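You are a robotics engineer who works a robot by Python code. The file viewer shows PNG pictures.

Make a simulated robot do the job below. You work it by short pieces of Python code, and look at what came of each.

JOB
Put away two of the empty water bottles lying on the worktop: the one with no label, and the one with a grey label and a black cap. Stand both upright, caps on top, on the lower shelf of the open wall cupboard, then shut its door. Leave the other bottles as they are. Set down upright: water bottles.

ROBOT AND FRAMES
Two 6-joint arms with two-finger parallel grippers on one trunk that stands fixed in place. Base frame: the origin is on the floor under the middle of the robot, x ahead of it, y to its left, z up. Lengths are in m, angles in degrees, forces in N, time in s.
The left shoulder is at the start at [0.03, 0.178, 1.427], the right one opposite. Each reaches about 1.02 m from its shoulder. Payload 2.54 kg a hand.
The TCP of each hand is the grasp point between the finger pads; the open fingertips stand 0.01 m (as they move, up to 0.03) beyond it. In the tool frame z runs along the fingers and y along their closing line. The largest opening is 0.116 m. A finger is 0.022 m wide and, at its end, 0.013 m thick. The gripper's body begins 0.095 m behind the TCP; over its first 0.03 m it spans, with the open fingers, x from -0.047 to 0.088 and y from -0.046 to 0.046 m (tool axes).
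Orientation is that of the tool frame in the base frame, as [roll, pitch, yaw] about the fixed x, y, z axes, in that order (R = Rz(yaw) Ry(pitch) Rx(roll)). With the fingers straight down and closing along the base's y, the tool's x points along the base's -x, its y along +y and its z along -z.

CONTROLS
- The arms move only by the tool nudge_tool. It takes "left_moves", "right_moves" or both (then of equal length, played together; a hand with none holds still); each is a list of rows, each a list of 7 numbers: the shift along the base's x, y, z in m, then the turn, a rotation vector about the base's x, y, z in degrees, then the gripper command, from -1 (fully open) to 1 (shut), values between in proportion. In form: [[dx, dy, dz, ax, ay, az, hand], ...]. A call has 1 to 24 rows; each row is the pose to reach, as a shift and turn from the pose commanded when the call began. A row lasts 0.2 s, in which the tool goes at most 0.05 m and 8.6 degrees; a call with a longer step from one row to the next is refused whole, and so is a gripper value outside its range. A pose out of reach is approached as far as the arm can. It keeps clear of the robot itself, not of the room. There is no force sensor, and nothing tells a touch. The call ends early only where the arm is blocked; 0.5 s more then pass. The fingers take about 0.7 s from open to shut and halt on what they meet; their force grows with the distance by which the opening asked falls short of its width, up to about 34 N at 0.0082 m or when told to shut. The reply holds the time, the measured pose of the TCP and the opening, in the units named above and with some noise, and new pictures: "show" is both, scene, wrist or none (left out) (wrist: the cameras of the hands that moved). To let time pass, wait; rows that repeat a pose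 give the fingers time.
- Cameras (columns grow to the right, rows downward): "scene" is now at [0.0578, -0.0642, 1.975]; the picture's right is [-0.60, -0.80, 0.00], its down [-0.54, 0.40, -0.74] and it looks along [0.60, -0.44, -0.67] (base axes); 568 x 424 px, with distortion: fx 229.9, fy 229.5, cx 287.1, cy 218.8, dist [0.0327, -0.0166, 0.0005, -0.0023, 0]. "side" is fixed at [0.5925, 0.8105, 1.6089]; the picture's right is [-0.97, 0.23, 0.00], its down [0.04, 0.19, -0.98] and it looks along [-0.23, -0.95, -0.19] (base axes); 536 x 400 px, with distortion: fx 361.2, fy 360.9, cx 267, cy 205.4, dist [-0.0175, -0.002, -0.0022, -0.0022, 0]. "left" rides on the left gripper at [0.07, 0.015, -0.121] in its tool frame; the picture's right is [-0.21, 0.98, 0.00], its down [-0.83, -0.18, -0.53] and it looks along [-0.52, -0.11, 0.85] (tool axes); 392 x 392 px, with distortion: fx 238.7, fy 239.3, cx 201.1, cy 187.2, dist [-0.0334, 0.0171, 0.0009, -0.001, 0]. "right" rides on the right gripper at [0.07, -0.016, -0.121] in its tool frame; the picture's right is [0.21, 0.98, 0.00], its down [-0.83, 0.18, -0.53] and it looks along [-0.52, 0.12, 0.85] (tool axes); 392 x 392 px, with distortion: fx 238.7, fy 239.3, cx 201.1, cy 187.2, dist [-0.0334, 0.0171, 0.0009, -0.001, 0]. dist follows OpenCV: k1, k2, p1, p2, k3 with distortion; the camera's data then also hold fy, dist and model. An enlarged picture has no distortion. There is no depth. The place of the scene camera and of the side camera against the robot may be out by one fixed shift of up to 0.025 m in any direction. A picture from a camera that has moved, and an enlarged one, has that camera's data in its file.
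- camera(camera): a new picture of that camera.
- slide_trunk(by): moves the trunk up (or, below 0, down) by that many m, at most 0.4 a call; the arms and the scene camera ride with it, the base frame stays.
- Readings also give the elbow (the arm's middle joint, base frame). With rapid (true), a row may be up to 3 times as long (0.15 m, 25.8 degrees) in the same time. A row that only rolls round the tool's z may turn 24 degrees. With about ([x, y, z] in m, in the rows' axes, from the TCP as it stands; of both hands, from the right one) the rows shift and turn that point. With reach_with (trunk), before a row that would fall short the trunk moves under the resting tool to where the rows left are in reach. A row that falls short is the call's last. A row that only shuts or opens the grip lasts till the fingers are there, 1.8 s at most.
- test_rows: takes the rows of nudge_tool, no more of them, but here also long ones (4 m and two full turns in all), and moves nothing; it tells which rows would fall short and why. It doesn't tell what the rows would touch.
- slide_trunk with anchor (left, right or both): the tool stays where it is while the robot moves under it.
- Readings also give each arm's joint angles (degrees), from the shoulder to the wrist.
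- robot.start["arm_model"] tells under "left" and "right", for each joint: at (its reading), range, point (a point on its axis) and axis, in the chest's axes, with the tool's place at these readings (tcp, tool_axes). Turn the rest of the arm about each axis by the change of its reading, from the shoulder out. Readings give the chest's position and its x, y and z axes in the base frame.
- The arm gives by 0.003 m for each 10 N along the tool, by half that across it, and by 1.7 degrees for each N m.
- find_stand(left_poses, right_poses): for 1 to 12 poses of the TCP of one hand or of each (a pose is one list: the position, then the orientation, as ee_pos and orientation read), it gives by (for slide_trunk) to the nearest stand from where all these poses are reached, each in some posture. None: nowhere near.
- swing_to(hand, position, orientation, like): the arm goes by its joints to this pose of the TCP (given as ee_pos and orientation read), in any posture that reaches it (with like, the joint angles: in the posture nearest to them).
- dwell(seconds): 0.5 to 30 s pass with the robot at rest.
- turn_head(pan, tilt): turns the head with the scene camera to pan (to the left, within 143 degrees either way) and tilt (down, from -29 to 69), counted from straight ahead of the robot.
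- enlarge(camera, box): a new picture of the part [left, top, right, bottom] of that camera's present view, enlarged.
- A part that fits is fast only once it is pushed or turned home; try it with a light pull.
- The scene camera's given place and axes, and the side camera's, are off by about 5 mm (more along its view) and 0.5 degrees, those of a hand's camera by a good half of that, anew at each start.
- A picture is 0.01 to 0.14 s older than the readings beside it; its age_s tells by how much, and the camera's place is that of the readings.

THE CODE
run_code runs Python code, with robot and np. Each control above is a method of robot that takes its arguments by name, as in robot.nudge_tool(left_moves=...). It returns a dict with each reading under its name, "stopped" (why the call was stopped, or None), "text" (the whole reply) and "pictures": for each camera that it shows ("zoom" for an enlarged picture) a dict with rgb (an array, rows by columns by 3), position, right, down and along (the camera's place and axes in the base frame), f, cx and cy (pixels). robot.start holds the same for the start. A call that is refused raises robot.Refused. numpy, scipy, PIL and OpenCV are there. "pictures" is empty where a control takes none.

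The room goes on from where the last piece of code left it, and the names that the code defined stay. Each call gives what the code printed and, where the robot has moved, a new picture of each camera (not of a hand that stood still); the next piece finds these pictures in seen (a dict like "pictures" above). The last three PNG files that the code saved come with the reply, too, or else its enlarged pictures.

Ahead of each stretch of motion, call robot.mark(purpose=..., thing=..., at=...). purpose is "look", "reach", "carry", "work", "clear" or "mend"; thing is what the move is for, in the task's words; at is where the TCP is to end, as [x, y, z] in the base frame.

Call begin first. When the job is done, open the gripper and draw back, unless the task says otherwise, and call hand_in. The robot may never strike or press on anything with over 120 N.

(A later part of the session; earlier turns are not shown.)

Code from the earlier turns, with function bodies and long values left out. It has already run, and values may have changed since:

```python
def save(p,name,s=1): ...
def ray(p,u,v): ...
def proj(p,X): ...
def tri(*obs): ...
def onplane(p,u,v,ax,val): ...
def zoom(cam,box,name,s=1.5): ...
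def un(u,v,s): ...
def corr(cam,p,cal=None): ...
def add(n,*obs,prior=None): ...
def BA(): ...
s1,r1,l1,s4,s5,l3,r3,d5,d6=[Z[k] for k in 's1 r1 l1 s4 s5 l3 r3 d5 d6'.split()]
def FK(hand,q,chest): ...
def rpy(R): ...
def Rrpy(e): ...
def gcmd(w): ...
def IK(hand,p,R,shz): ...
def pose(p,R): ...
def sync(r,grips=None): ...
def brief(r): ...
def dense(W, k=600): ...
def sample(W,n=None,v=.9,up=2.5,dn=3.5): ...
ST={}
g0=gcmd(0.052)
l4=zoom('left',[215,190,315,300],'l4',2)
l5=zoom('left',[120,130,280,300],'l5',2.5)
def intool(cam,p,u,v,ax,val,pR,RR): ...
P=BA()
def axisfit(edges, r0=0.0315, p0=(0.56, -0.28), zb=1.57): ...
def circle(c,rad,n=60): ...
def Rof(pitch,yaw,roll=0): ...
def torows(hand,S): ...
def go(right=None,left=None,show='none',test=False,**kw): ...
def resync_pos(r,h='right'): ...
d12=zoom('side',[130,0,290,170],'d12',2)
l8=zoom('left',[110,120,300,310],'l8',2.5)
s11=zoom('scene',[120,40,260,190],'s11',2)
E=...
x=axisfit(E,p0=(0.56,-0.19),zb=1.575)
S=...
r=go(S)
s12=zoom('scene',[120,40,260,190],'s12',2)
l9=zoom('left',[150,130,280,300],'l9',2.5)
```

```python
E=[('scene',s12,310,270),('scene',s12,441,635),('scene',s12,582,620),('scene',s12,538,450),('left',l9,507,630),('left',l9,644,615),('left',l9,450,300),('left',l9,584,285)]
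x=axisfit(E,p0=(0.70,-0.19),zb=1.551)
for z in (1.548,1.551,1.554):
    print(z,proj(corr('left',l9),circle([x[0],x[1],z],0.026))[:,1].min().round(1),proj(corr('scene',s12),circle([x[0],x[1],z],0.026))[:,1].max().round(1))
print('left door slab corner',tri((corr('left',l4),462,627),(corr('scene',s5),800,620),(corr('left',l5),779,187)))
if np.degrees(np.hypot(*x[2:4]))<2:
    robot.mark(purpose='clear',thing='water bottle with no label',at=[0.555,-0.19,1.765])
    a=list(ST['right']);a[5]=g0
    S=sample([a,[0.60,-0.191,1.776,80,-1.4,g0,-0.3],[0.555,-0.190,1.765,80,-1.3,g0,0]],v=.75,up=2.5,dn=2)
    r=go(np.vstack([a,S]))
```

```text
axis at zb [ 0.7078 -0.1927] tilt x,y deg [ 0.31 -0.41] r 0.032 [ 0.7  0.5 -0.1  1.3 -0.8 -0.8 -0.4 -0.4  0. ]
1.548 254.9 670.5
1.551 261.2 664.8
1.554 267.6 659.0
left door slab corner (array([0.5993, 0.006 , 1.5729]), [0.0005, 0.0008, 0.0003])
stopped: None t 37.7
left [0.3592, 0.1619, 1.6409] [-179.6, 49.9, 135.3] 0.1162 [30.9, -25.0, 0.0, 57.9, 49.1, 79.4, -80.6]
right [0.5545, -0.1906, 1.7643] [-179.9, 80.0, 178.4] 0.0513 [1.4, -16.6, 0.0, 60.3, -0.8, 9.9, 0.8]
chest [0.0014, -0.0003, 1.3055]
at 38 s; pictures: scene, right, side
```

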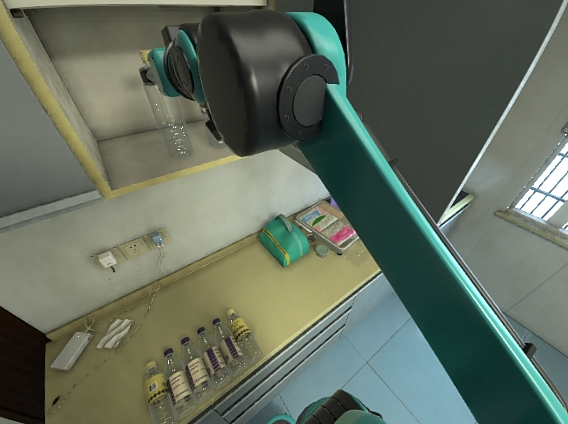

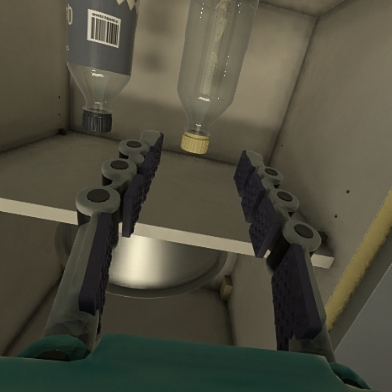

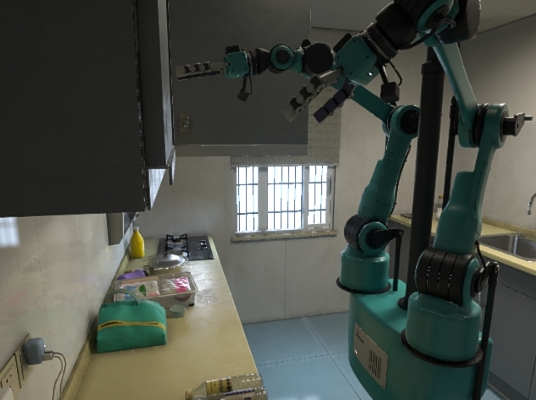

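```python
SHZ=1.147
SX,SY=0.029,-0.178
H=np.array([0.599,-0.465])
def polar_pose(h,rw,zw,pitch,g):
    rt=rw+0.245*np.sin(np.radians(pitch));z=zw-0.245*np.cos(np.radians(pitch))
    return [SX+rt*np.cos(np.radians(h)),SY+rt*np.sin(np.radians(h)),z,pitch,h,g,0]
def inplane(S):
    S=np.array(S);S[:,4]=np.degrees(np.arctan2(S[:,1]-SY,S[:,0]-SX));return S
def doorpose(phi,rc=0.365,d=0.016,pitch=180,z=1.60):
    f=np.radians(phi);p=H+rc*np.array([-np.sin(f),np.cos(f)])+d*np.array([-np.cos(f),-np.sin(f)])
    return [p[0],p[1],z,pitch,np.degrees(np.arctan2(p[1]-SY,p[0]-SX)),1,0]
def show(S):
    for q in S:
        j,w=IK('right',q[:3],Rof(q[3],q[4]),SHZ);print(np.round(q[:5],3).tolist(),j.tolist(),'wrist',w.tolist(),'tipz',round(q[2]-0.03*np.cos(np.radians(q[3])),3))
for phi in(90,75,60,45,30,15,0): show([doorpose(phi)])
robot.mark(purpose='reach',thing='cupboard door',at=[0.24,-0.505,1.60])
r=robot.slide_trunk(by=-0.16);brief(r)
resync_pos(r);resync_pos(r,'left')
W=[ST['right'],polar_pose(-12,0.29,1.44,112,0.4),polar_pose(-32,0.335,1.25,155,1),polar_pose(-53,0.395,1.232,177,1),polar_pose(-56.5,0.405,1.29,180,1),polar_pose(-57,0.395,1.355,180,1)]
S1=inplane(sample(W,v=.85));print(len(S1));show(S1)
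go(S1,test=True)
```

```text
[0.234, -0.481, 1.6, 180.0, -55.919] [55.9, -4.3, 116.3, 180.0, 90.0] wrist [0.234, -0.481, 1.355] tipz 1.63
[0.242, -0.386, 1.6, 180.0, -44.278] [44.3, -16.6, 113.6, 180.0, 90.0] wrist [0.242, -0.386, 1.355] tipz 1.63
[0.275, -0.296, 1.6, 180.0, -25.702] [25.7, -21.6, 111.7, -180.0, 90.0] wrist [0.275, -0.296, 1.355] tipz 1.63
[0.33, -0.218, 1.6, 180.0, -7.621] [7.6, -15.6, 114.0, -180.0, 90.0] wrist [0.33, -0.218, 1.355] tipz 1.63
[0.403, -0.157, 1.6, 180.0, 3.232] [-3.2, -2.9, 116.4, -180.0, 90.0] wrist [0.403, -0.157, 1.355] tipz 1.63
[0.489, -0.117, 1.6, 180.0, 7.604] [-7.6, 11.2, 115.2, -180.0, 90.0] wrist [0.489, -0.117, 1.355] tipz 1.63
[0.583, -0.1, 1.6, 180.0, 8.014] [-8.0, 25.6, 109.9, 180.0, 90.0] wrist [0.583, -0.1, 1.355] tipz 1.63
stopped: None t 40.4
left [0.3582, 0.1609, 1.4818] [-179.6, 49.9, 135.3] 0.1162 [30.9, -25.1, 0.0, 58.0, 49.1, 79.3, -80.6]
right [0.5555, -0.1918, 1.6039] [-179.8, 79.9, 178.6] 0.0513 [1.4, -16.7, 0.0, 60.5, -0.9, 9.9, 0.9]
chest [0.0017, -0.001, 1.1456]
21
[0.555, -0.198, 1.598, 82.25, -2.221] [2.2, -17.7, 63.2, 0.0, 7.7] wrist [0.313, -0.189, 1.631] tipz 1.594
[0.554, -0.213, 1.585, 87.293, -3.838] [3.8, -20.3, 68.8, -0.0, 2.7] wrist [0.31, -0.197, 1.597] tipz 1.584
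[0.55, -0.234, 1.568, 94.25, -6.089] [6.1, -22.8, 76.3, 180.0, 4.3] wrist [0.308, -0.208, 1.55] tipz 1.57
[0.545, -0.254, 1.553, 101.156, -8.359] [8.4, -23.9, 83.8, 180.0, 11.2] wrist [0.307, -0.219, 1.505] tipz 1.559
[0.539, -0.274, 1.539, 108.015, -10.652] [10.7, -23.4, 91.4, 180.0, 18.0] wrist [0.31, -0.231, 1.463] tipz 1.548
[0.531, -0.294, 1.527, 114.835, -12.97] [13.0, -21.4, 99.2, -180.0, 24.8] wrist [0.315, -0.244, 1.424] tipz 1.539
[0.518, -0.313, 1.515, 121.636, -15.388] [15.4, -18.7, 107.1, -180.0, 31.6] wrist [0.317, -0.257, 1.386] tipz 1.53
[0.5, -0.331, 1.503, 128.402, -17.996] [18.0, -15.1, 115.0, 180.0, 38.4] wrist [0.318, -0.272, 1.35] tipz 1.521
[0.479, -0.35, 1.492, 135.108, -20.865] [20.9, -10.7, 122.7, 180.0, 45.1] wrist [0.317, -0.288, 1.318] tipz 1.513
[0.455, -0.368, 1.482, 141.722, -24.057] [24.1, -5.8, 129.8, -180.0, 51.7] wrist [0.317, -0.306, 1.29] tipz 1.506
[0.43, -0.388, 1.475, 148.193, -27.629] [27.6, -0.8, 135.7, 180.0, 58.2] wrist [0.315, -0.328, 1.267] tipz 1.501
[0.403, -0.408, 1.472, 154.435, -31.609] [31.6, 3.7, 139.7, -180.0, 64.4] wrist [0.313, -0.353, 1.251] tipz 1.499
[0.376, -0.431, 1.472, 160.236, -36.064] [36.1, 7.1, 141.7, -180.0, 70.2] wrist [0.309, -0.382, 1.242] tipz 1.5
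[0.346, -0.453, 1.473, 165.621, -40.955] [41.0, 10.0, 142.7, -180.0, 75.6] wrist [0.3, -0.413, 1.235] tipz 1.502
[0.315, -0.476, 1.474, 170.748, -46.145] [46.1, 12.6, 142.9, 180.0, 80.7] wrist [0.288, -0.448, 1.232] tipz 1.503
[0.283, -0.498, 1.476, 175.694, -51.534] [51.5, 14.8, 142.1, 180.0, 85.7] wrist [0.272, -0.484, 1.231] tipz 1.506
[0.26, -0.512, 1.502, 179.169, -55.322] [55.3, 12.6, 136.2, 180.0, 89.2] wrist [0.258, -0.509, 1.257] tipz 1.532
[0.251, -0.516, 1.543, 180.0, -56.673] [56.7, 7.5, 127.8, -180.0, 90.0] wrist [0.251, -0.516, 1.298] tipz 1.573
[0.246, -0.514, 1.574, 180.0, -57.124] [57.1, 3.5, 121.6, 180.0, 90.0] wrist [0.246, -0.514, 1.329] tipz 1.604
[0.244, -0.511, 1.593, 180.0, -57.092] [57.1, 1.3, 117.9, 180.0, 90.0] wrist [0.244, -0.511, 1.348] tipz 1.623
[0.244, -0.509, 1.6, 180.0, -57.0] [57.0, 0.5, 116.5, -180.0, 90.0] wrist [0.244, -0.509, 1.355] tipz 1.63
every row is in reach
at 40 s; pictures: scene, right, left, side
```

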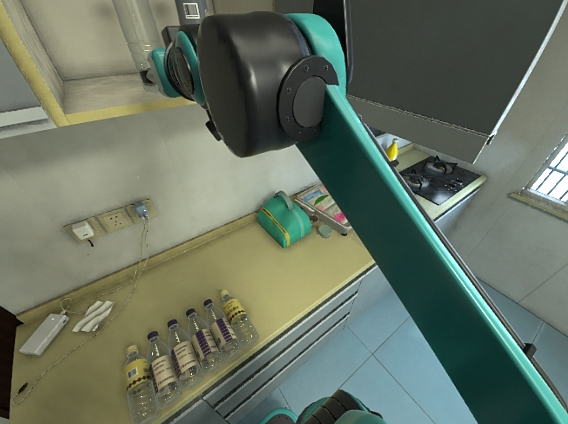

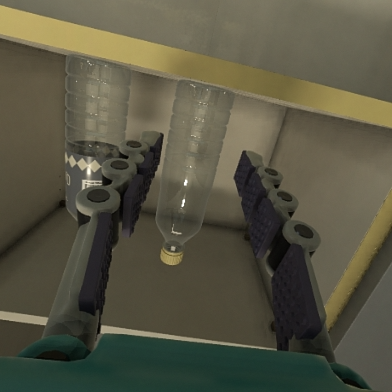

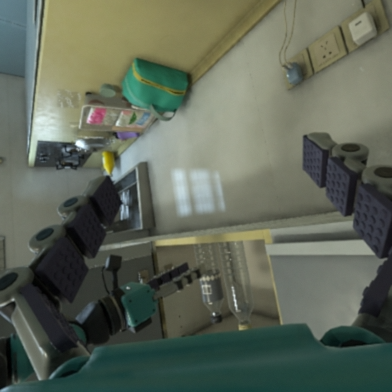

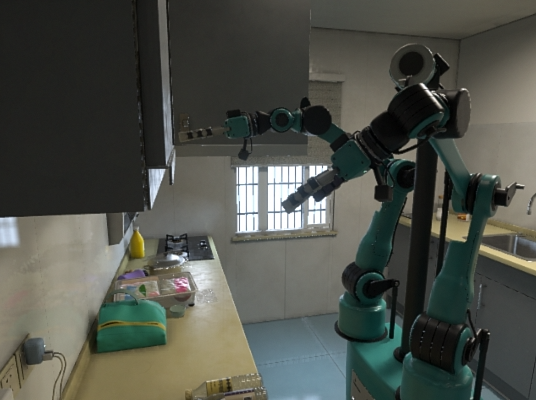

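```python
r=go(S1)
d13=zoom('side',[220,90,380,250],'d13',2)
s13=zoom('scene',[380,60,560,260],'s13',2)
```

```text
stopped: None t 45.6
left [0.3597, 0.1612, 1.4814] [-179.8, 49.9, 135.3] 0.1162 [30.9, -25.1, 0.0, 58.1, 49.1, 79.4, -80.6]
right [0.2432, -0.5111, 1.6003] [0.1, 0.2, -57.1] 0.0 [57.4, 0.0, 0.0, 116.3, 0.2, -89.9, 0.3]
chest [0.0014, -0.0017, 1.1455]
at 46 s; pictures: scene, right, side, d13.png, s13.png
```

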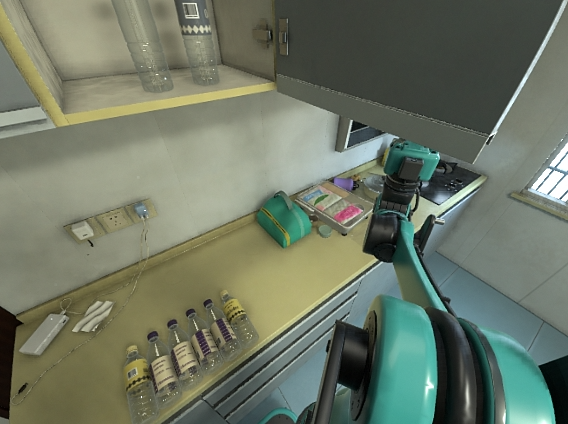

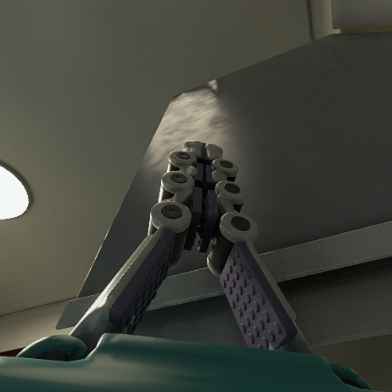

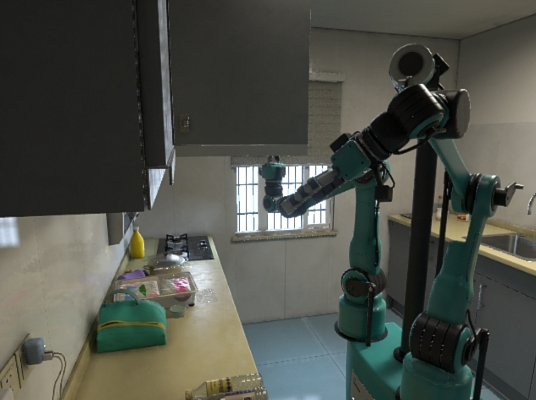

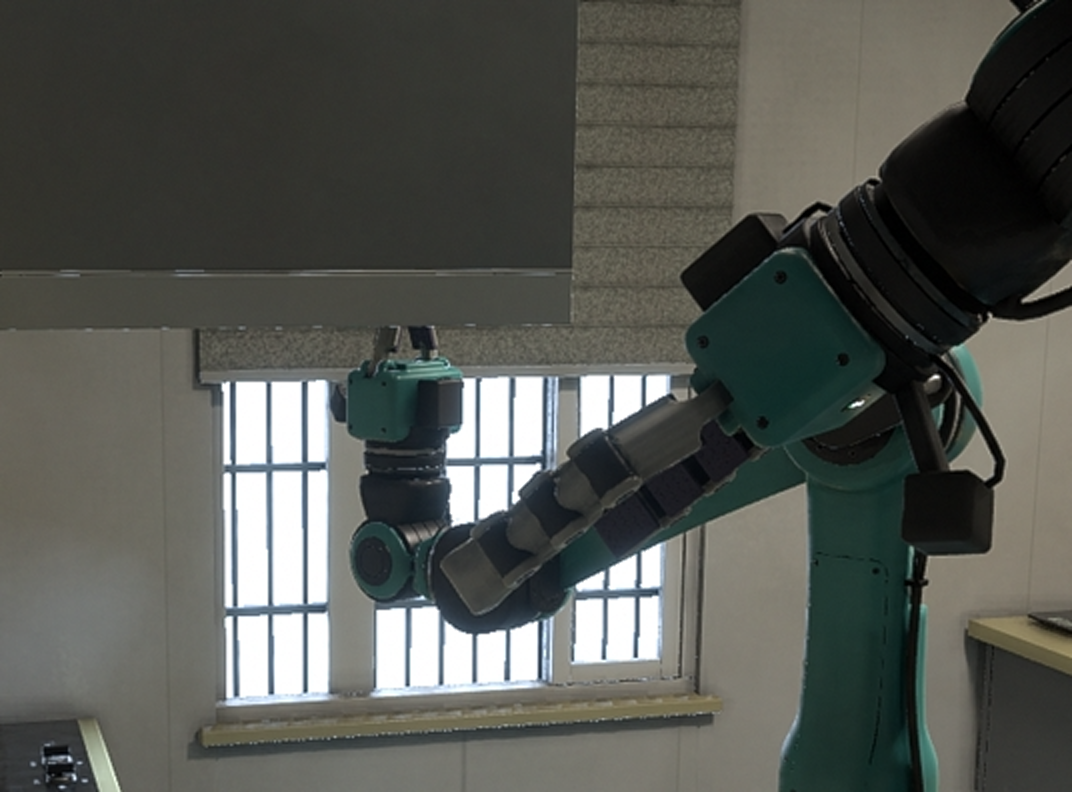

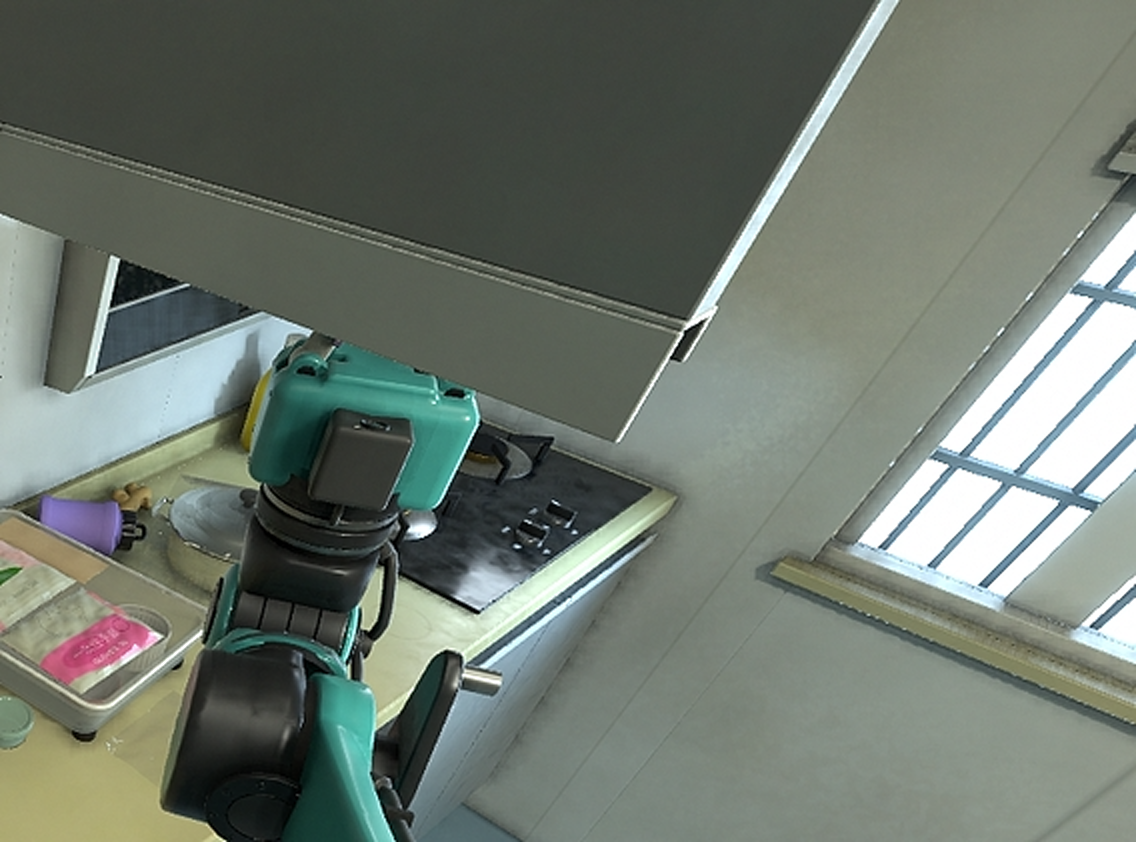

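```python
resync_pos(r)
W=[ST['right']]+[doorpose(ph,rc=0.368+0.007*(90-ph)/90,d=0.0225,pitch=180-30*np.clip((45-ph)/45,0,1)) for ph in (89,80,70,60,50,40,30,20,10,0)]
S2=inplane(sample(W,n=24,up=4,dn=7));show(S2[::2]);show(S2[-1:])
print(np.linalg.norm(np.diff(S2[:,:3],axis=0),axis=1).round(3))
t=robot.test_rows(right_moves=torows('right',S2))['text'];print(t)
if t.startswith('every row'):
    robot.mark(purpose='work',thing='cupboard door',at=[float(v) for v in S2[-1,:3].round(3)])
    r=go(S2)
    d14=zoom('side',[130,80,250,200],'d14',2)
    s14=zoom('scene',[0,0,320,200],'s14',2)
    l10=zoom('left',[130,190,330,330],'l10',2.5)
```

```text
[0.24, -0.505, 1.6, 180.0, -57.263] [57.3, -0.5, 116.4, 180.0, 90.0] wrist [0.24, -0.505, 1.355] tipz 1.63
[0.231, -0.469, 1.6, 180.0, -55.232] [55.2, -6.4, 116.1, 180.0, 90.0] wrist [0.231, -0.469, 1.355] tipz 1.63
[0.234, -0.403, 1.6, 180.0, -47.614] [47.6, -15.4, 114.0, -180.0, 90.0] wrist [0.234, -0.403, 1.355] tipz 1.63
[0.25, -0.34, 1.6, 180.0, -36.234] [36.2, -21.4, 111.8, 180.0, 90.0] wrist [0.25, -0.34, 1.355] tipz 1.63
[0.272, -0.289, 1.6, 180.0, -24.567] [24.6, -22.8, 111.2, -180.0, 90.0] wrist [0.272, -0.289, 1.355] tipz 1.63
[0.302, -0.241, 1.6, 179.983, -12.968] [13.0, -20.1, 112.3, -180.0, 90.0] wrist [0.302, -0.241, 1.355] tipz 1.63
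[0.346, -0.191, 1.6, 176.332, -2.428] [2.4, -15.9, 113.8, 180.0, 86.3] wrist [0.33, -0.191, 1.356] tipz 1.63
[0.399, -0.15, 1.6, 169.28, 4.378] [-4.4, -11.8, 114.2, -180.0, 79.3] wrist [0.354, -0.153, 1.359] tipz 1.629
[0.459, -0.118, 1.6, 162.379, 7.931] [-7.9, -6.3, 113.8, -180.0, 72.4] wrist [0.385, -0.128, 1.366] tipz 1.629
[0.515, -0.1, 1.6, 156.382, 9.152] [-9.2, -1.3, 112.5, 180.0, 66.4] wrist [0.418, -0.115, 1.376] tipz 1.627
[0.553, -0.093, 1.6, 152.341, 9.255] [-9.3, 2.1, 111.1, 180.0, 62.3] wrist [0.441, -0.111, 1.383] tipz 1.627
[0.574, -0.09, 1.6, 150.292, 9.156] [-9.2, 3.9, 110.2, 180.0, 60.3] wrist [0.454, -0.11, 1.387] tipz 1.626
[0.576, -0.09, 1.6, 150.0, 9.131] [-9.1, 4.1, 110.0, -180.0, 60.0] wrist [0.456, -0.109, 1.388] tipz 1.626
[0.015 0.023 0.032 0.034 0.034 0.031 0.028 0.028 0.027 0.03  0.032 0.034
 0.034 0.034 0.034 0.034 0.032 0.027 0.022 0.017 0.013 0.008 0.003]
every row is in reach
stopped: None t 50.8
left [0.3573, 0.1622, 1.4825] [-179.5, 49.9, 135.3] 0.1162 [31.0, -25.2, 0.0, 58.0, 49.1, 79.4, -80.7]
right [0.5766, -0.0864, 1.5987] [0.1, 29.9, 9.1] 0.0 [-9.7, 3.9, 0.0, 110.1, 0.5, -60.2, -0.7]
chest [0.0016, 0.0005, 1.1462]
at 51 s; pictures: scene, right, side, d14.png, s14.png, l10.png
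```

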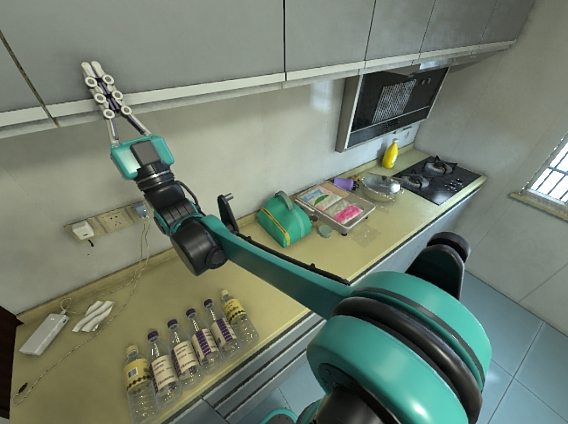

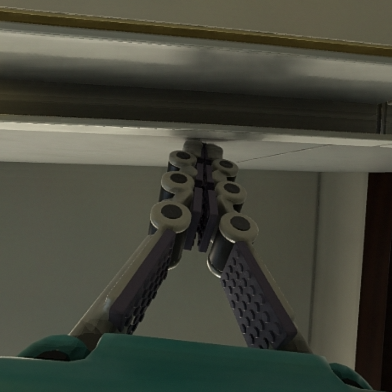

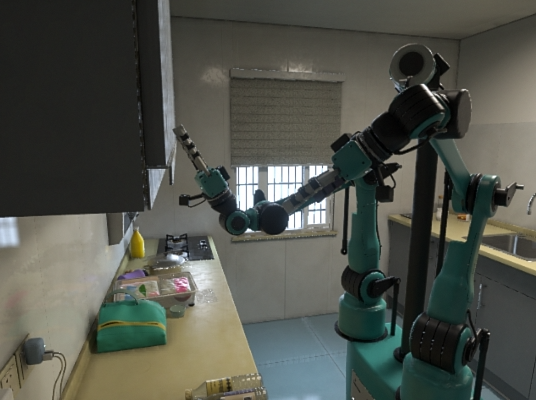

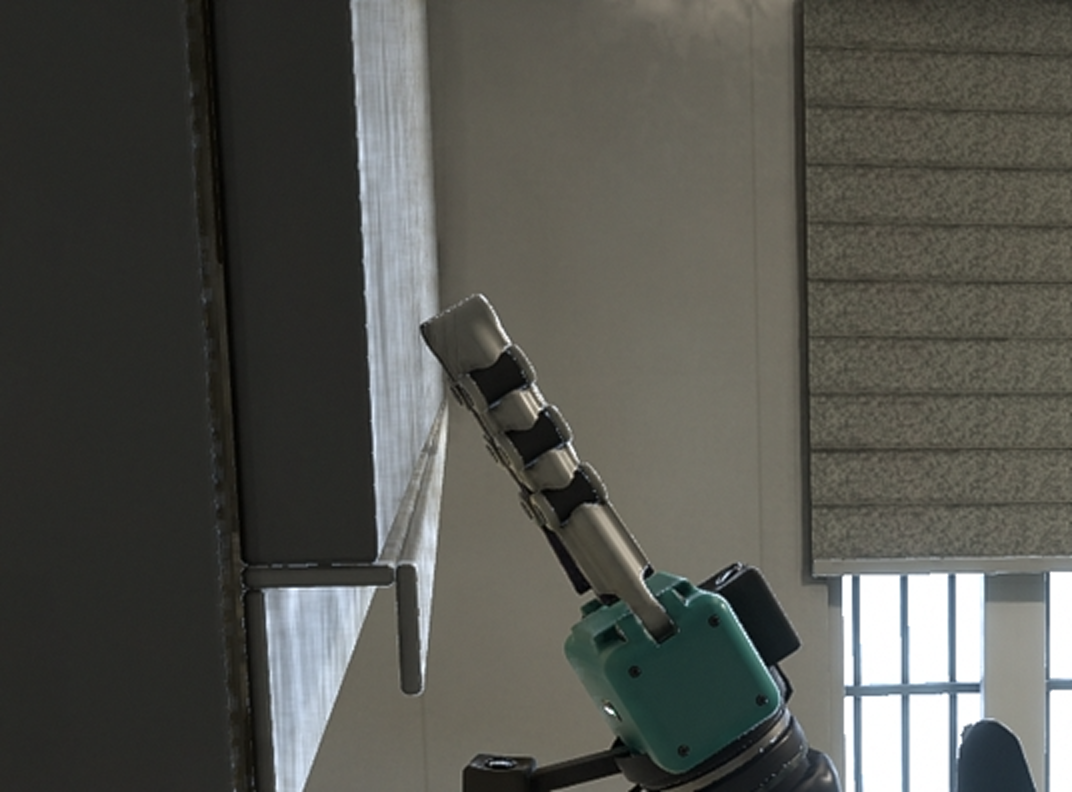

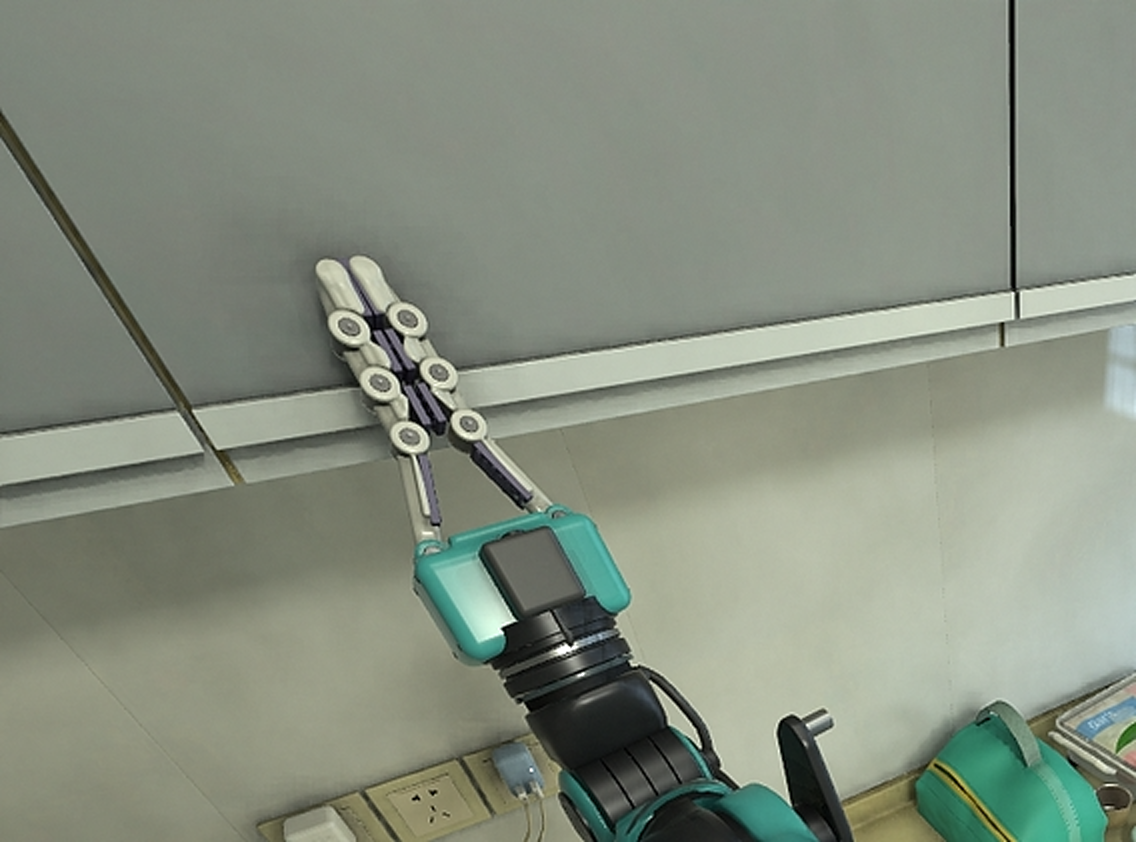

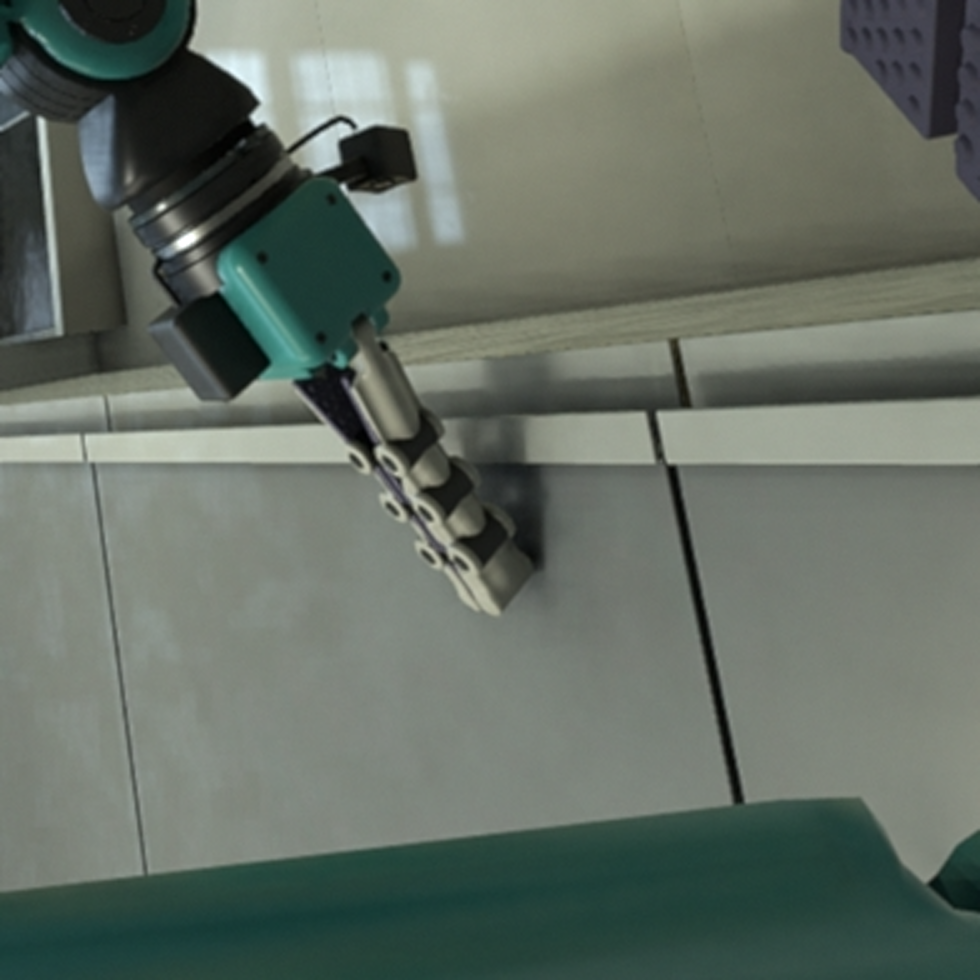

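```python
robot.mark(purpose='clear',thing='cupboard door',at=[0.49,-0.104,1.53])
a=list(ST['right'])
S=inplane(sample([a,[0.545,-0.095,1.58,150,9,0.5,0],[0.49,-0.104,1.53,150,9,-1,0]],v=.55,up=2,dn=3))
r=go(S)
s15=zoom('scene',[0,40,320,200],'s15',2)
s16=zoom('scene',[110,270,280,424],'s16',1.6)
d15=zoom('side',[130,80,250,200],'d15',1.5)
c=corr('scene',s16)
for n in ('capY','cap6','cap8'): print(n,proj(c,P[n]).round(0))
```

```text
stopped: None t 53.3
left [0.3582, 0.1622, 1.4814] [-179.5, 49.9, 135.3] 0.1162 [31.0, -25.1, 0.0, 58.1, 49.1, 79.4, -80.7]
right [0.4919, -0.1028, 1.5297] [0.1, 30.3, 9.1] 0.1161 [-9.4, -4.7, 0.0, 123.6, 0.2, -59.9, -0.4]
chest [0.0022, -0.0004, 1.1466]
capY [[578. 106.]]
cap6 [[354. 234.]]
cap8 [[181. 351.]]
at 53 s; pictures: scene, right, side, s15.png, s16.png, d15.png
```

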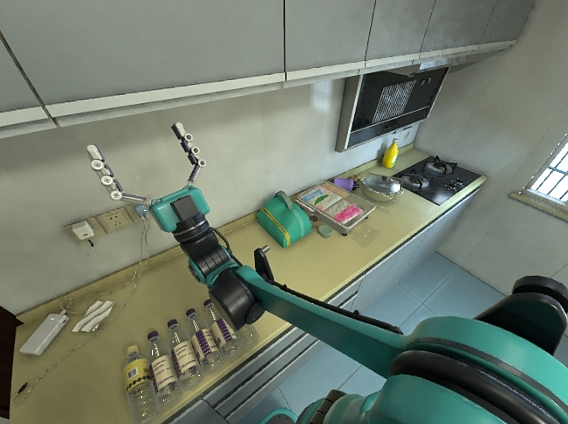

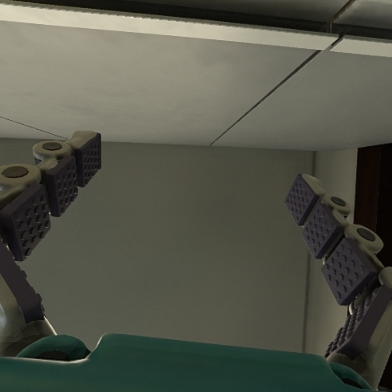

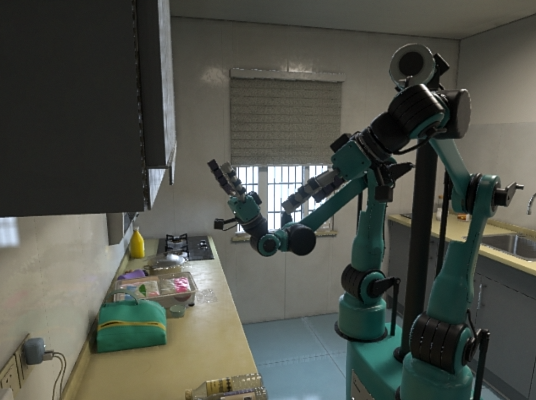

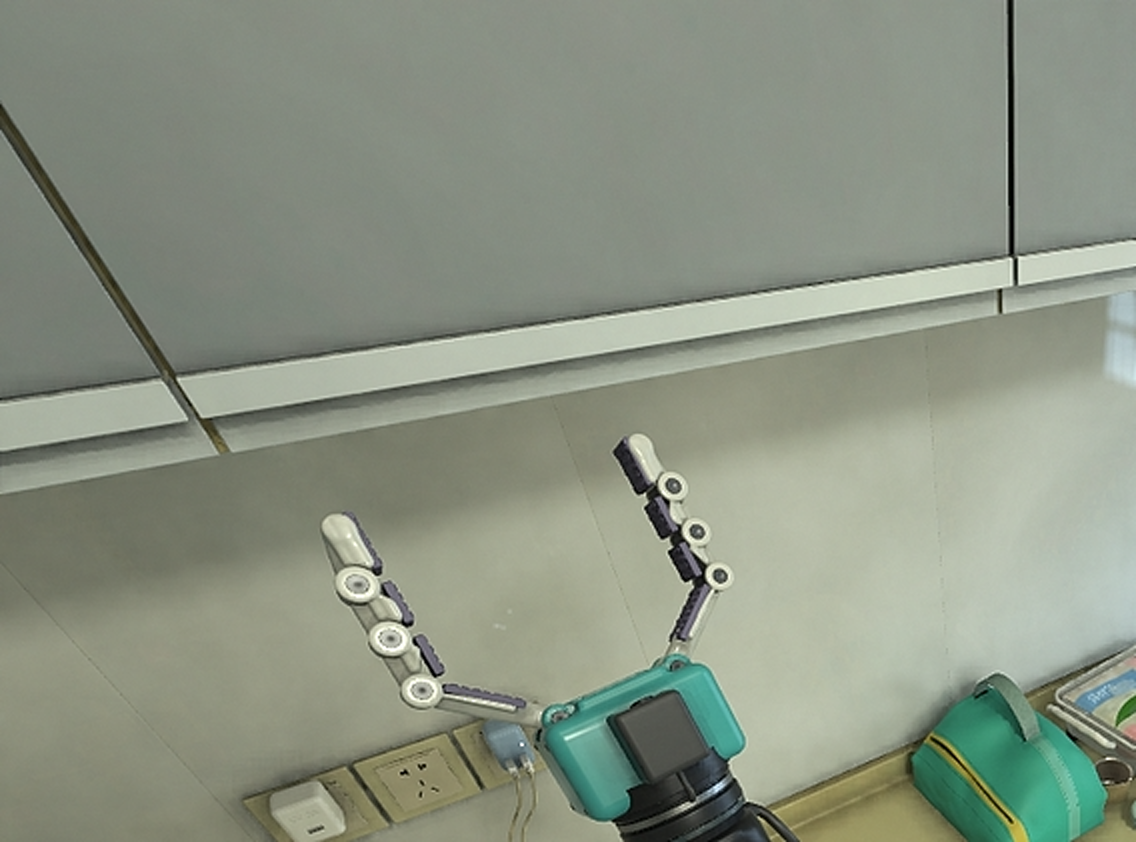

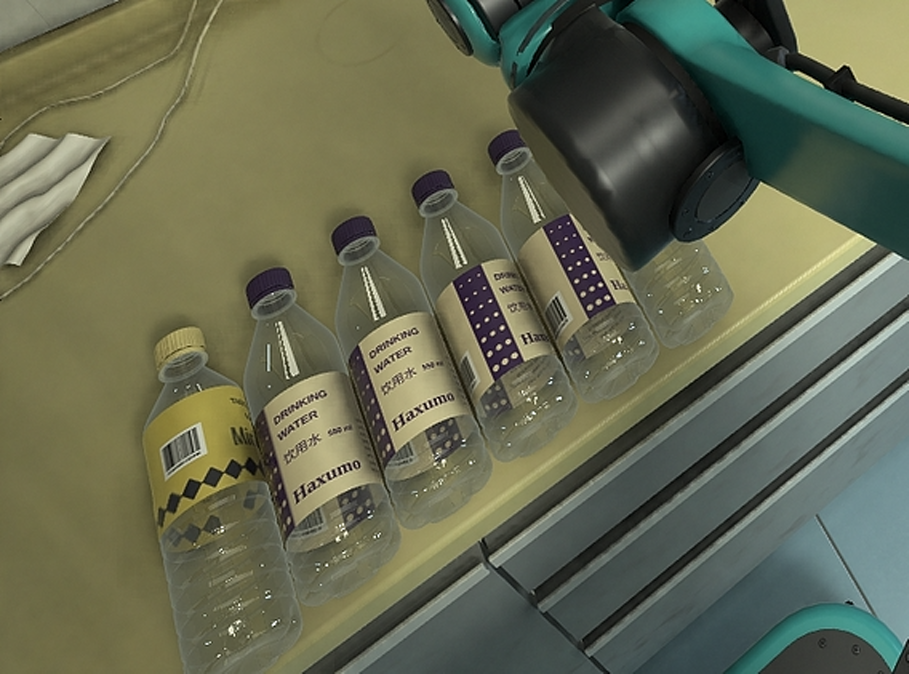

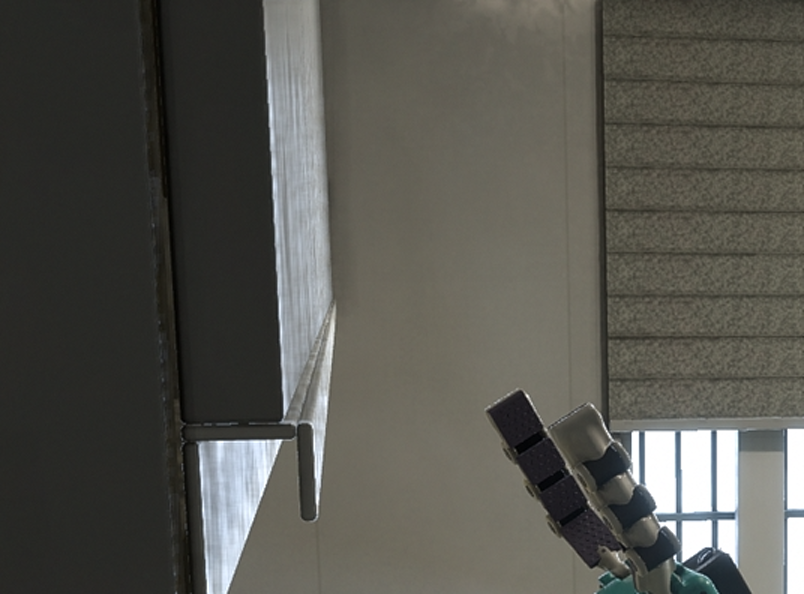

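Request:
hand_in()

```text
Handed in.
```

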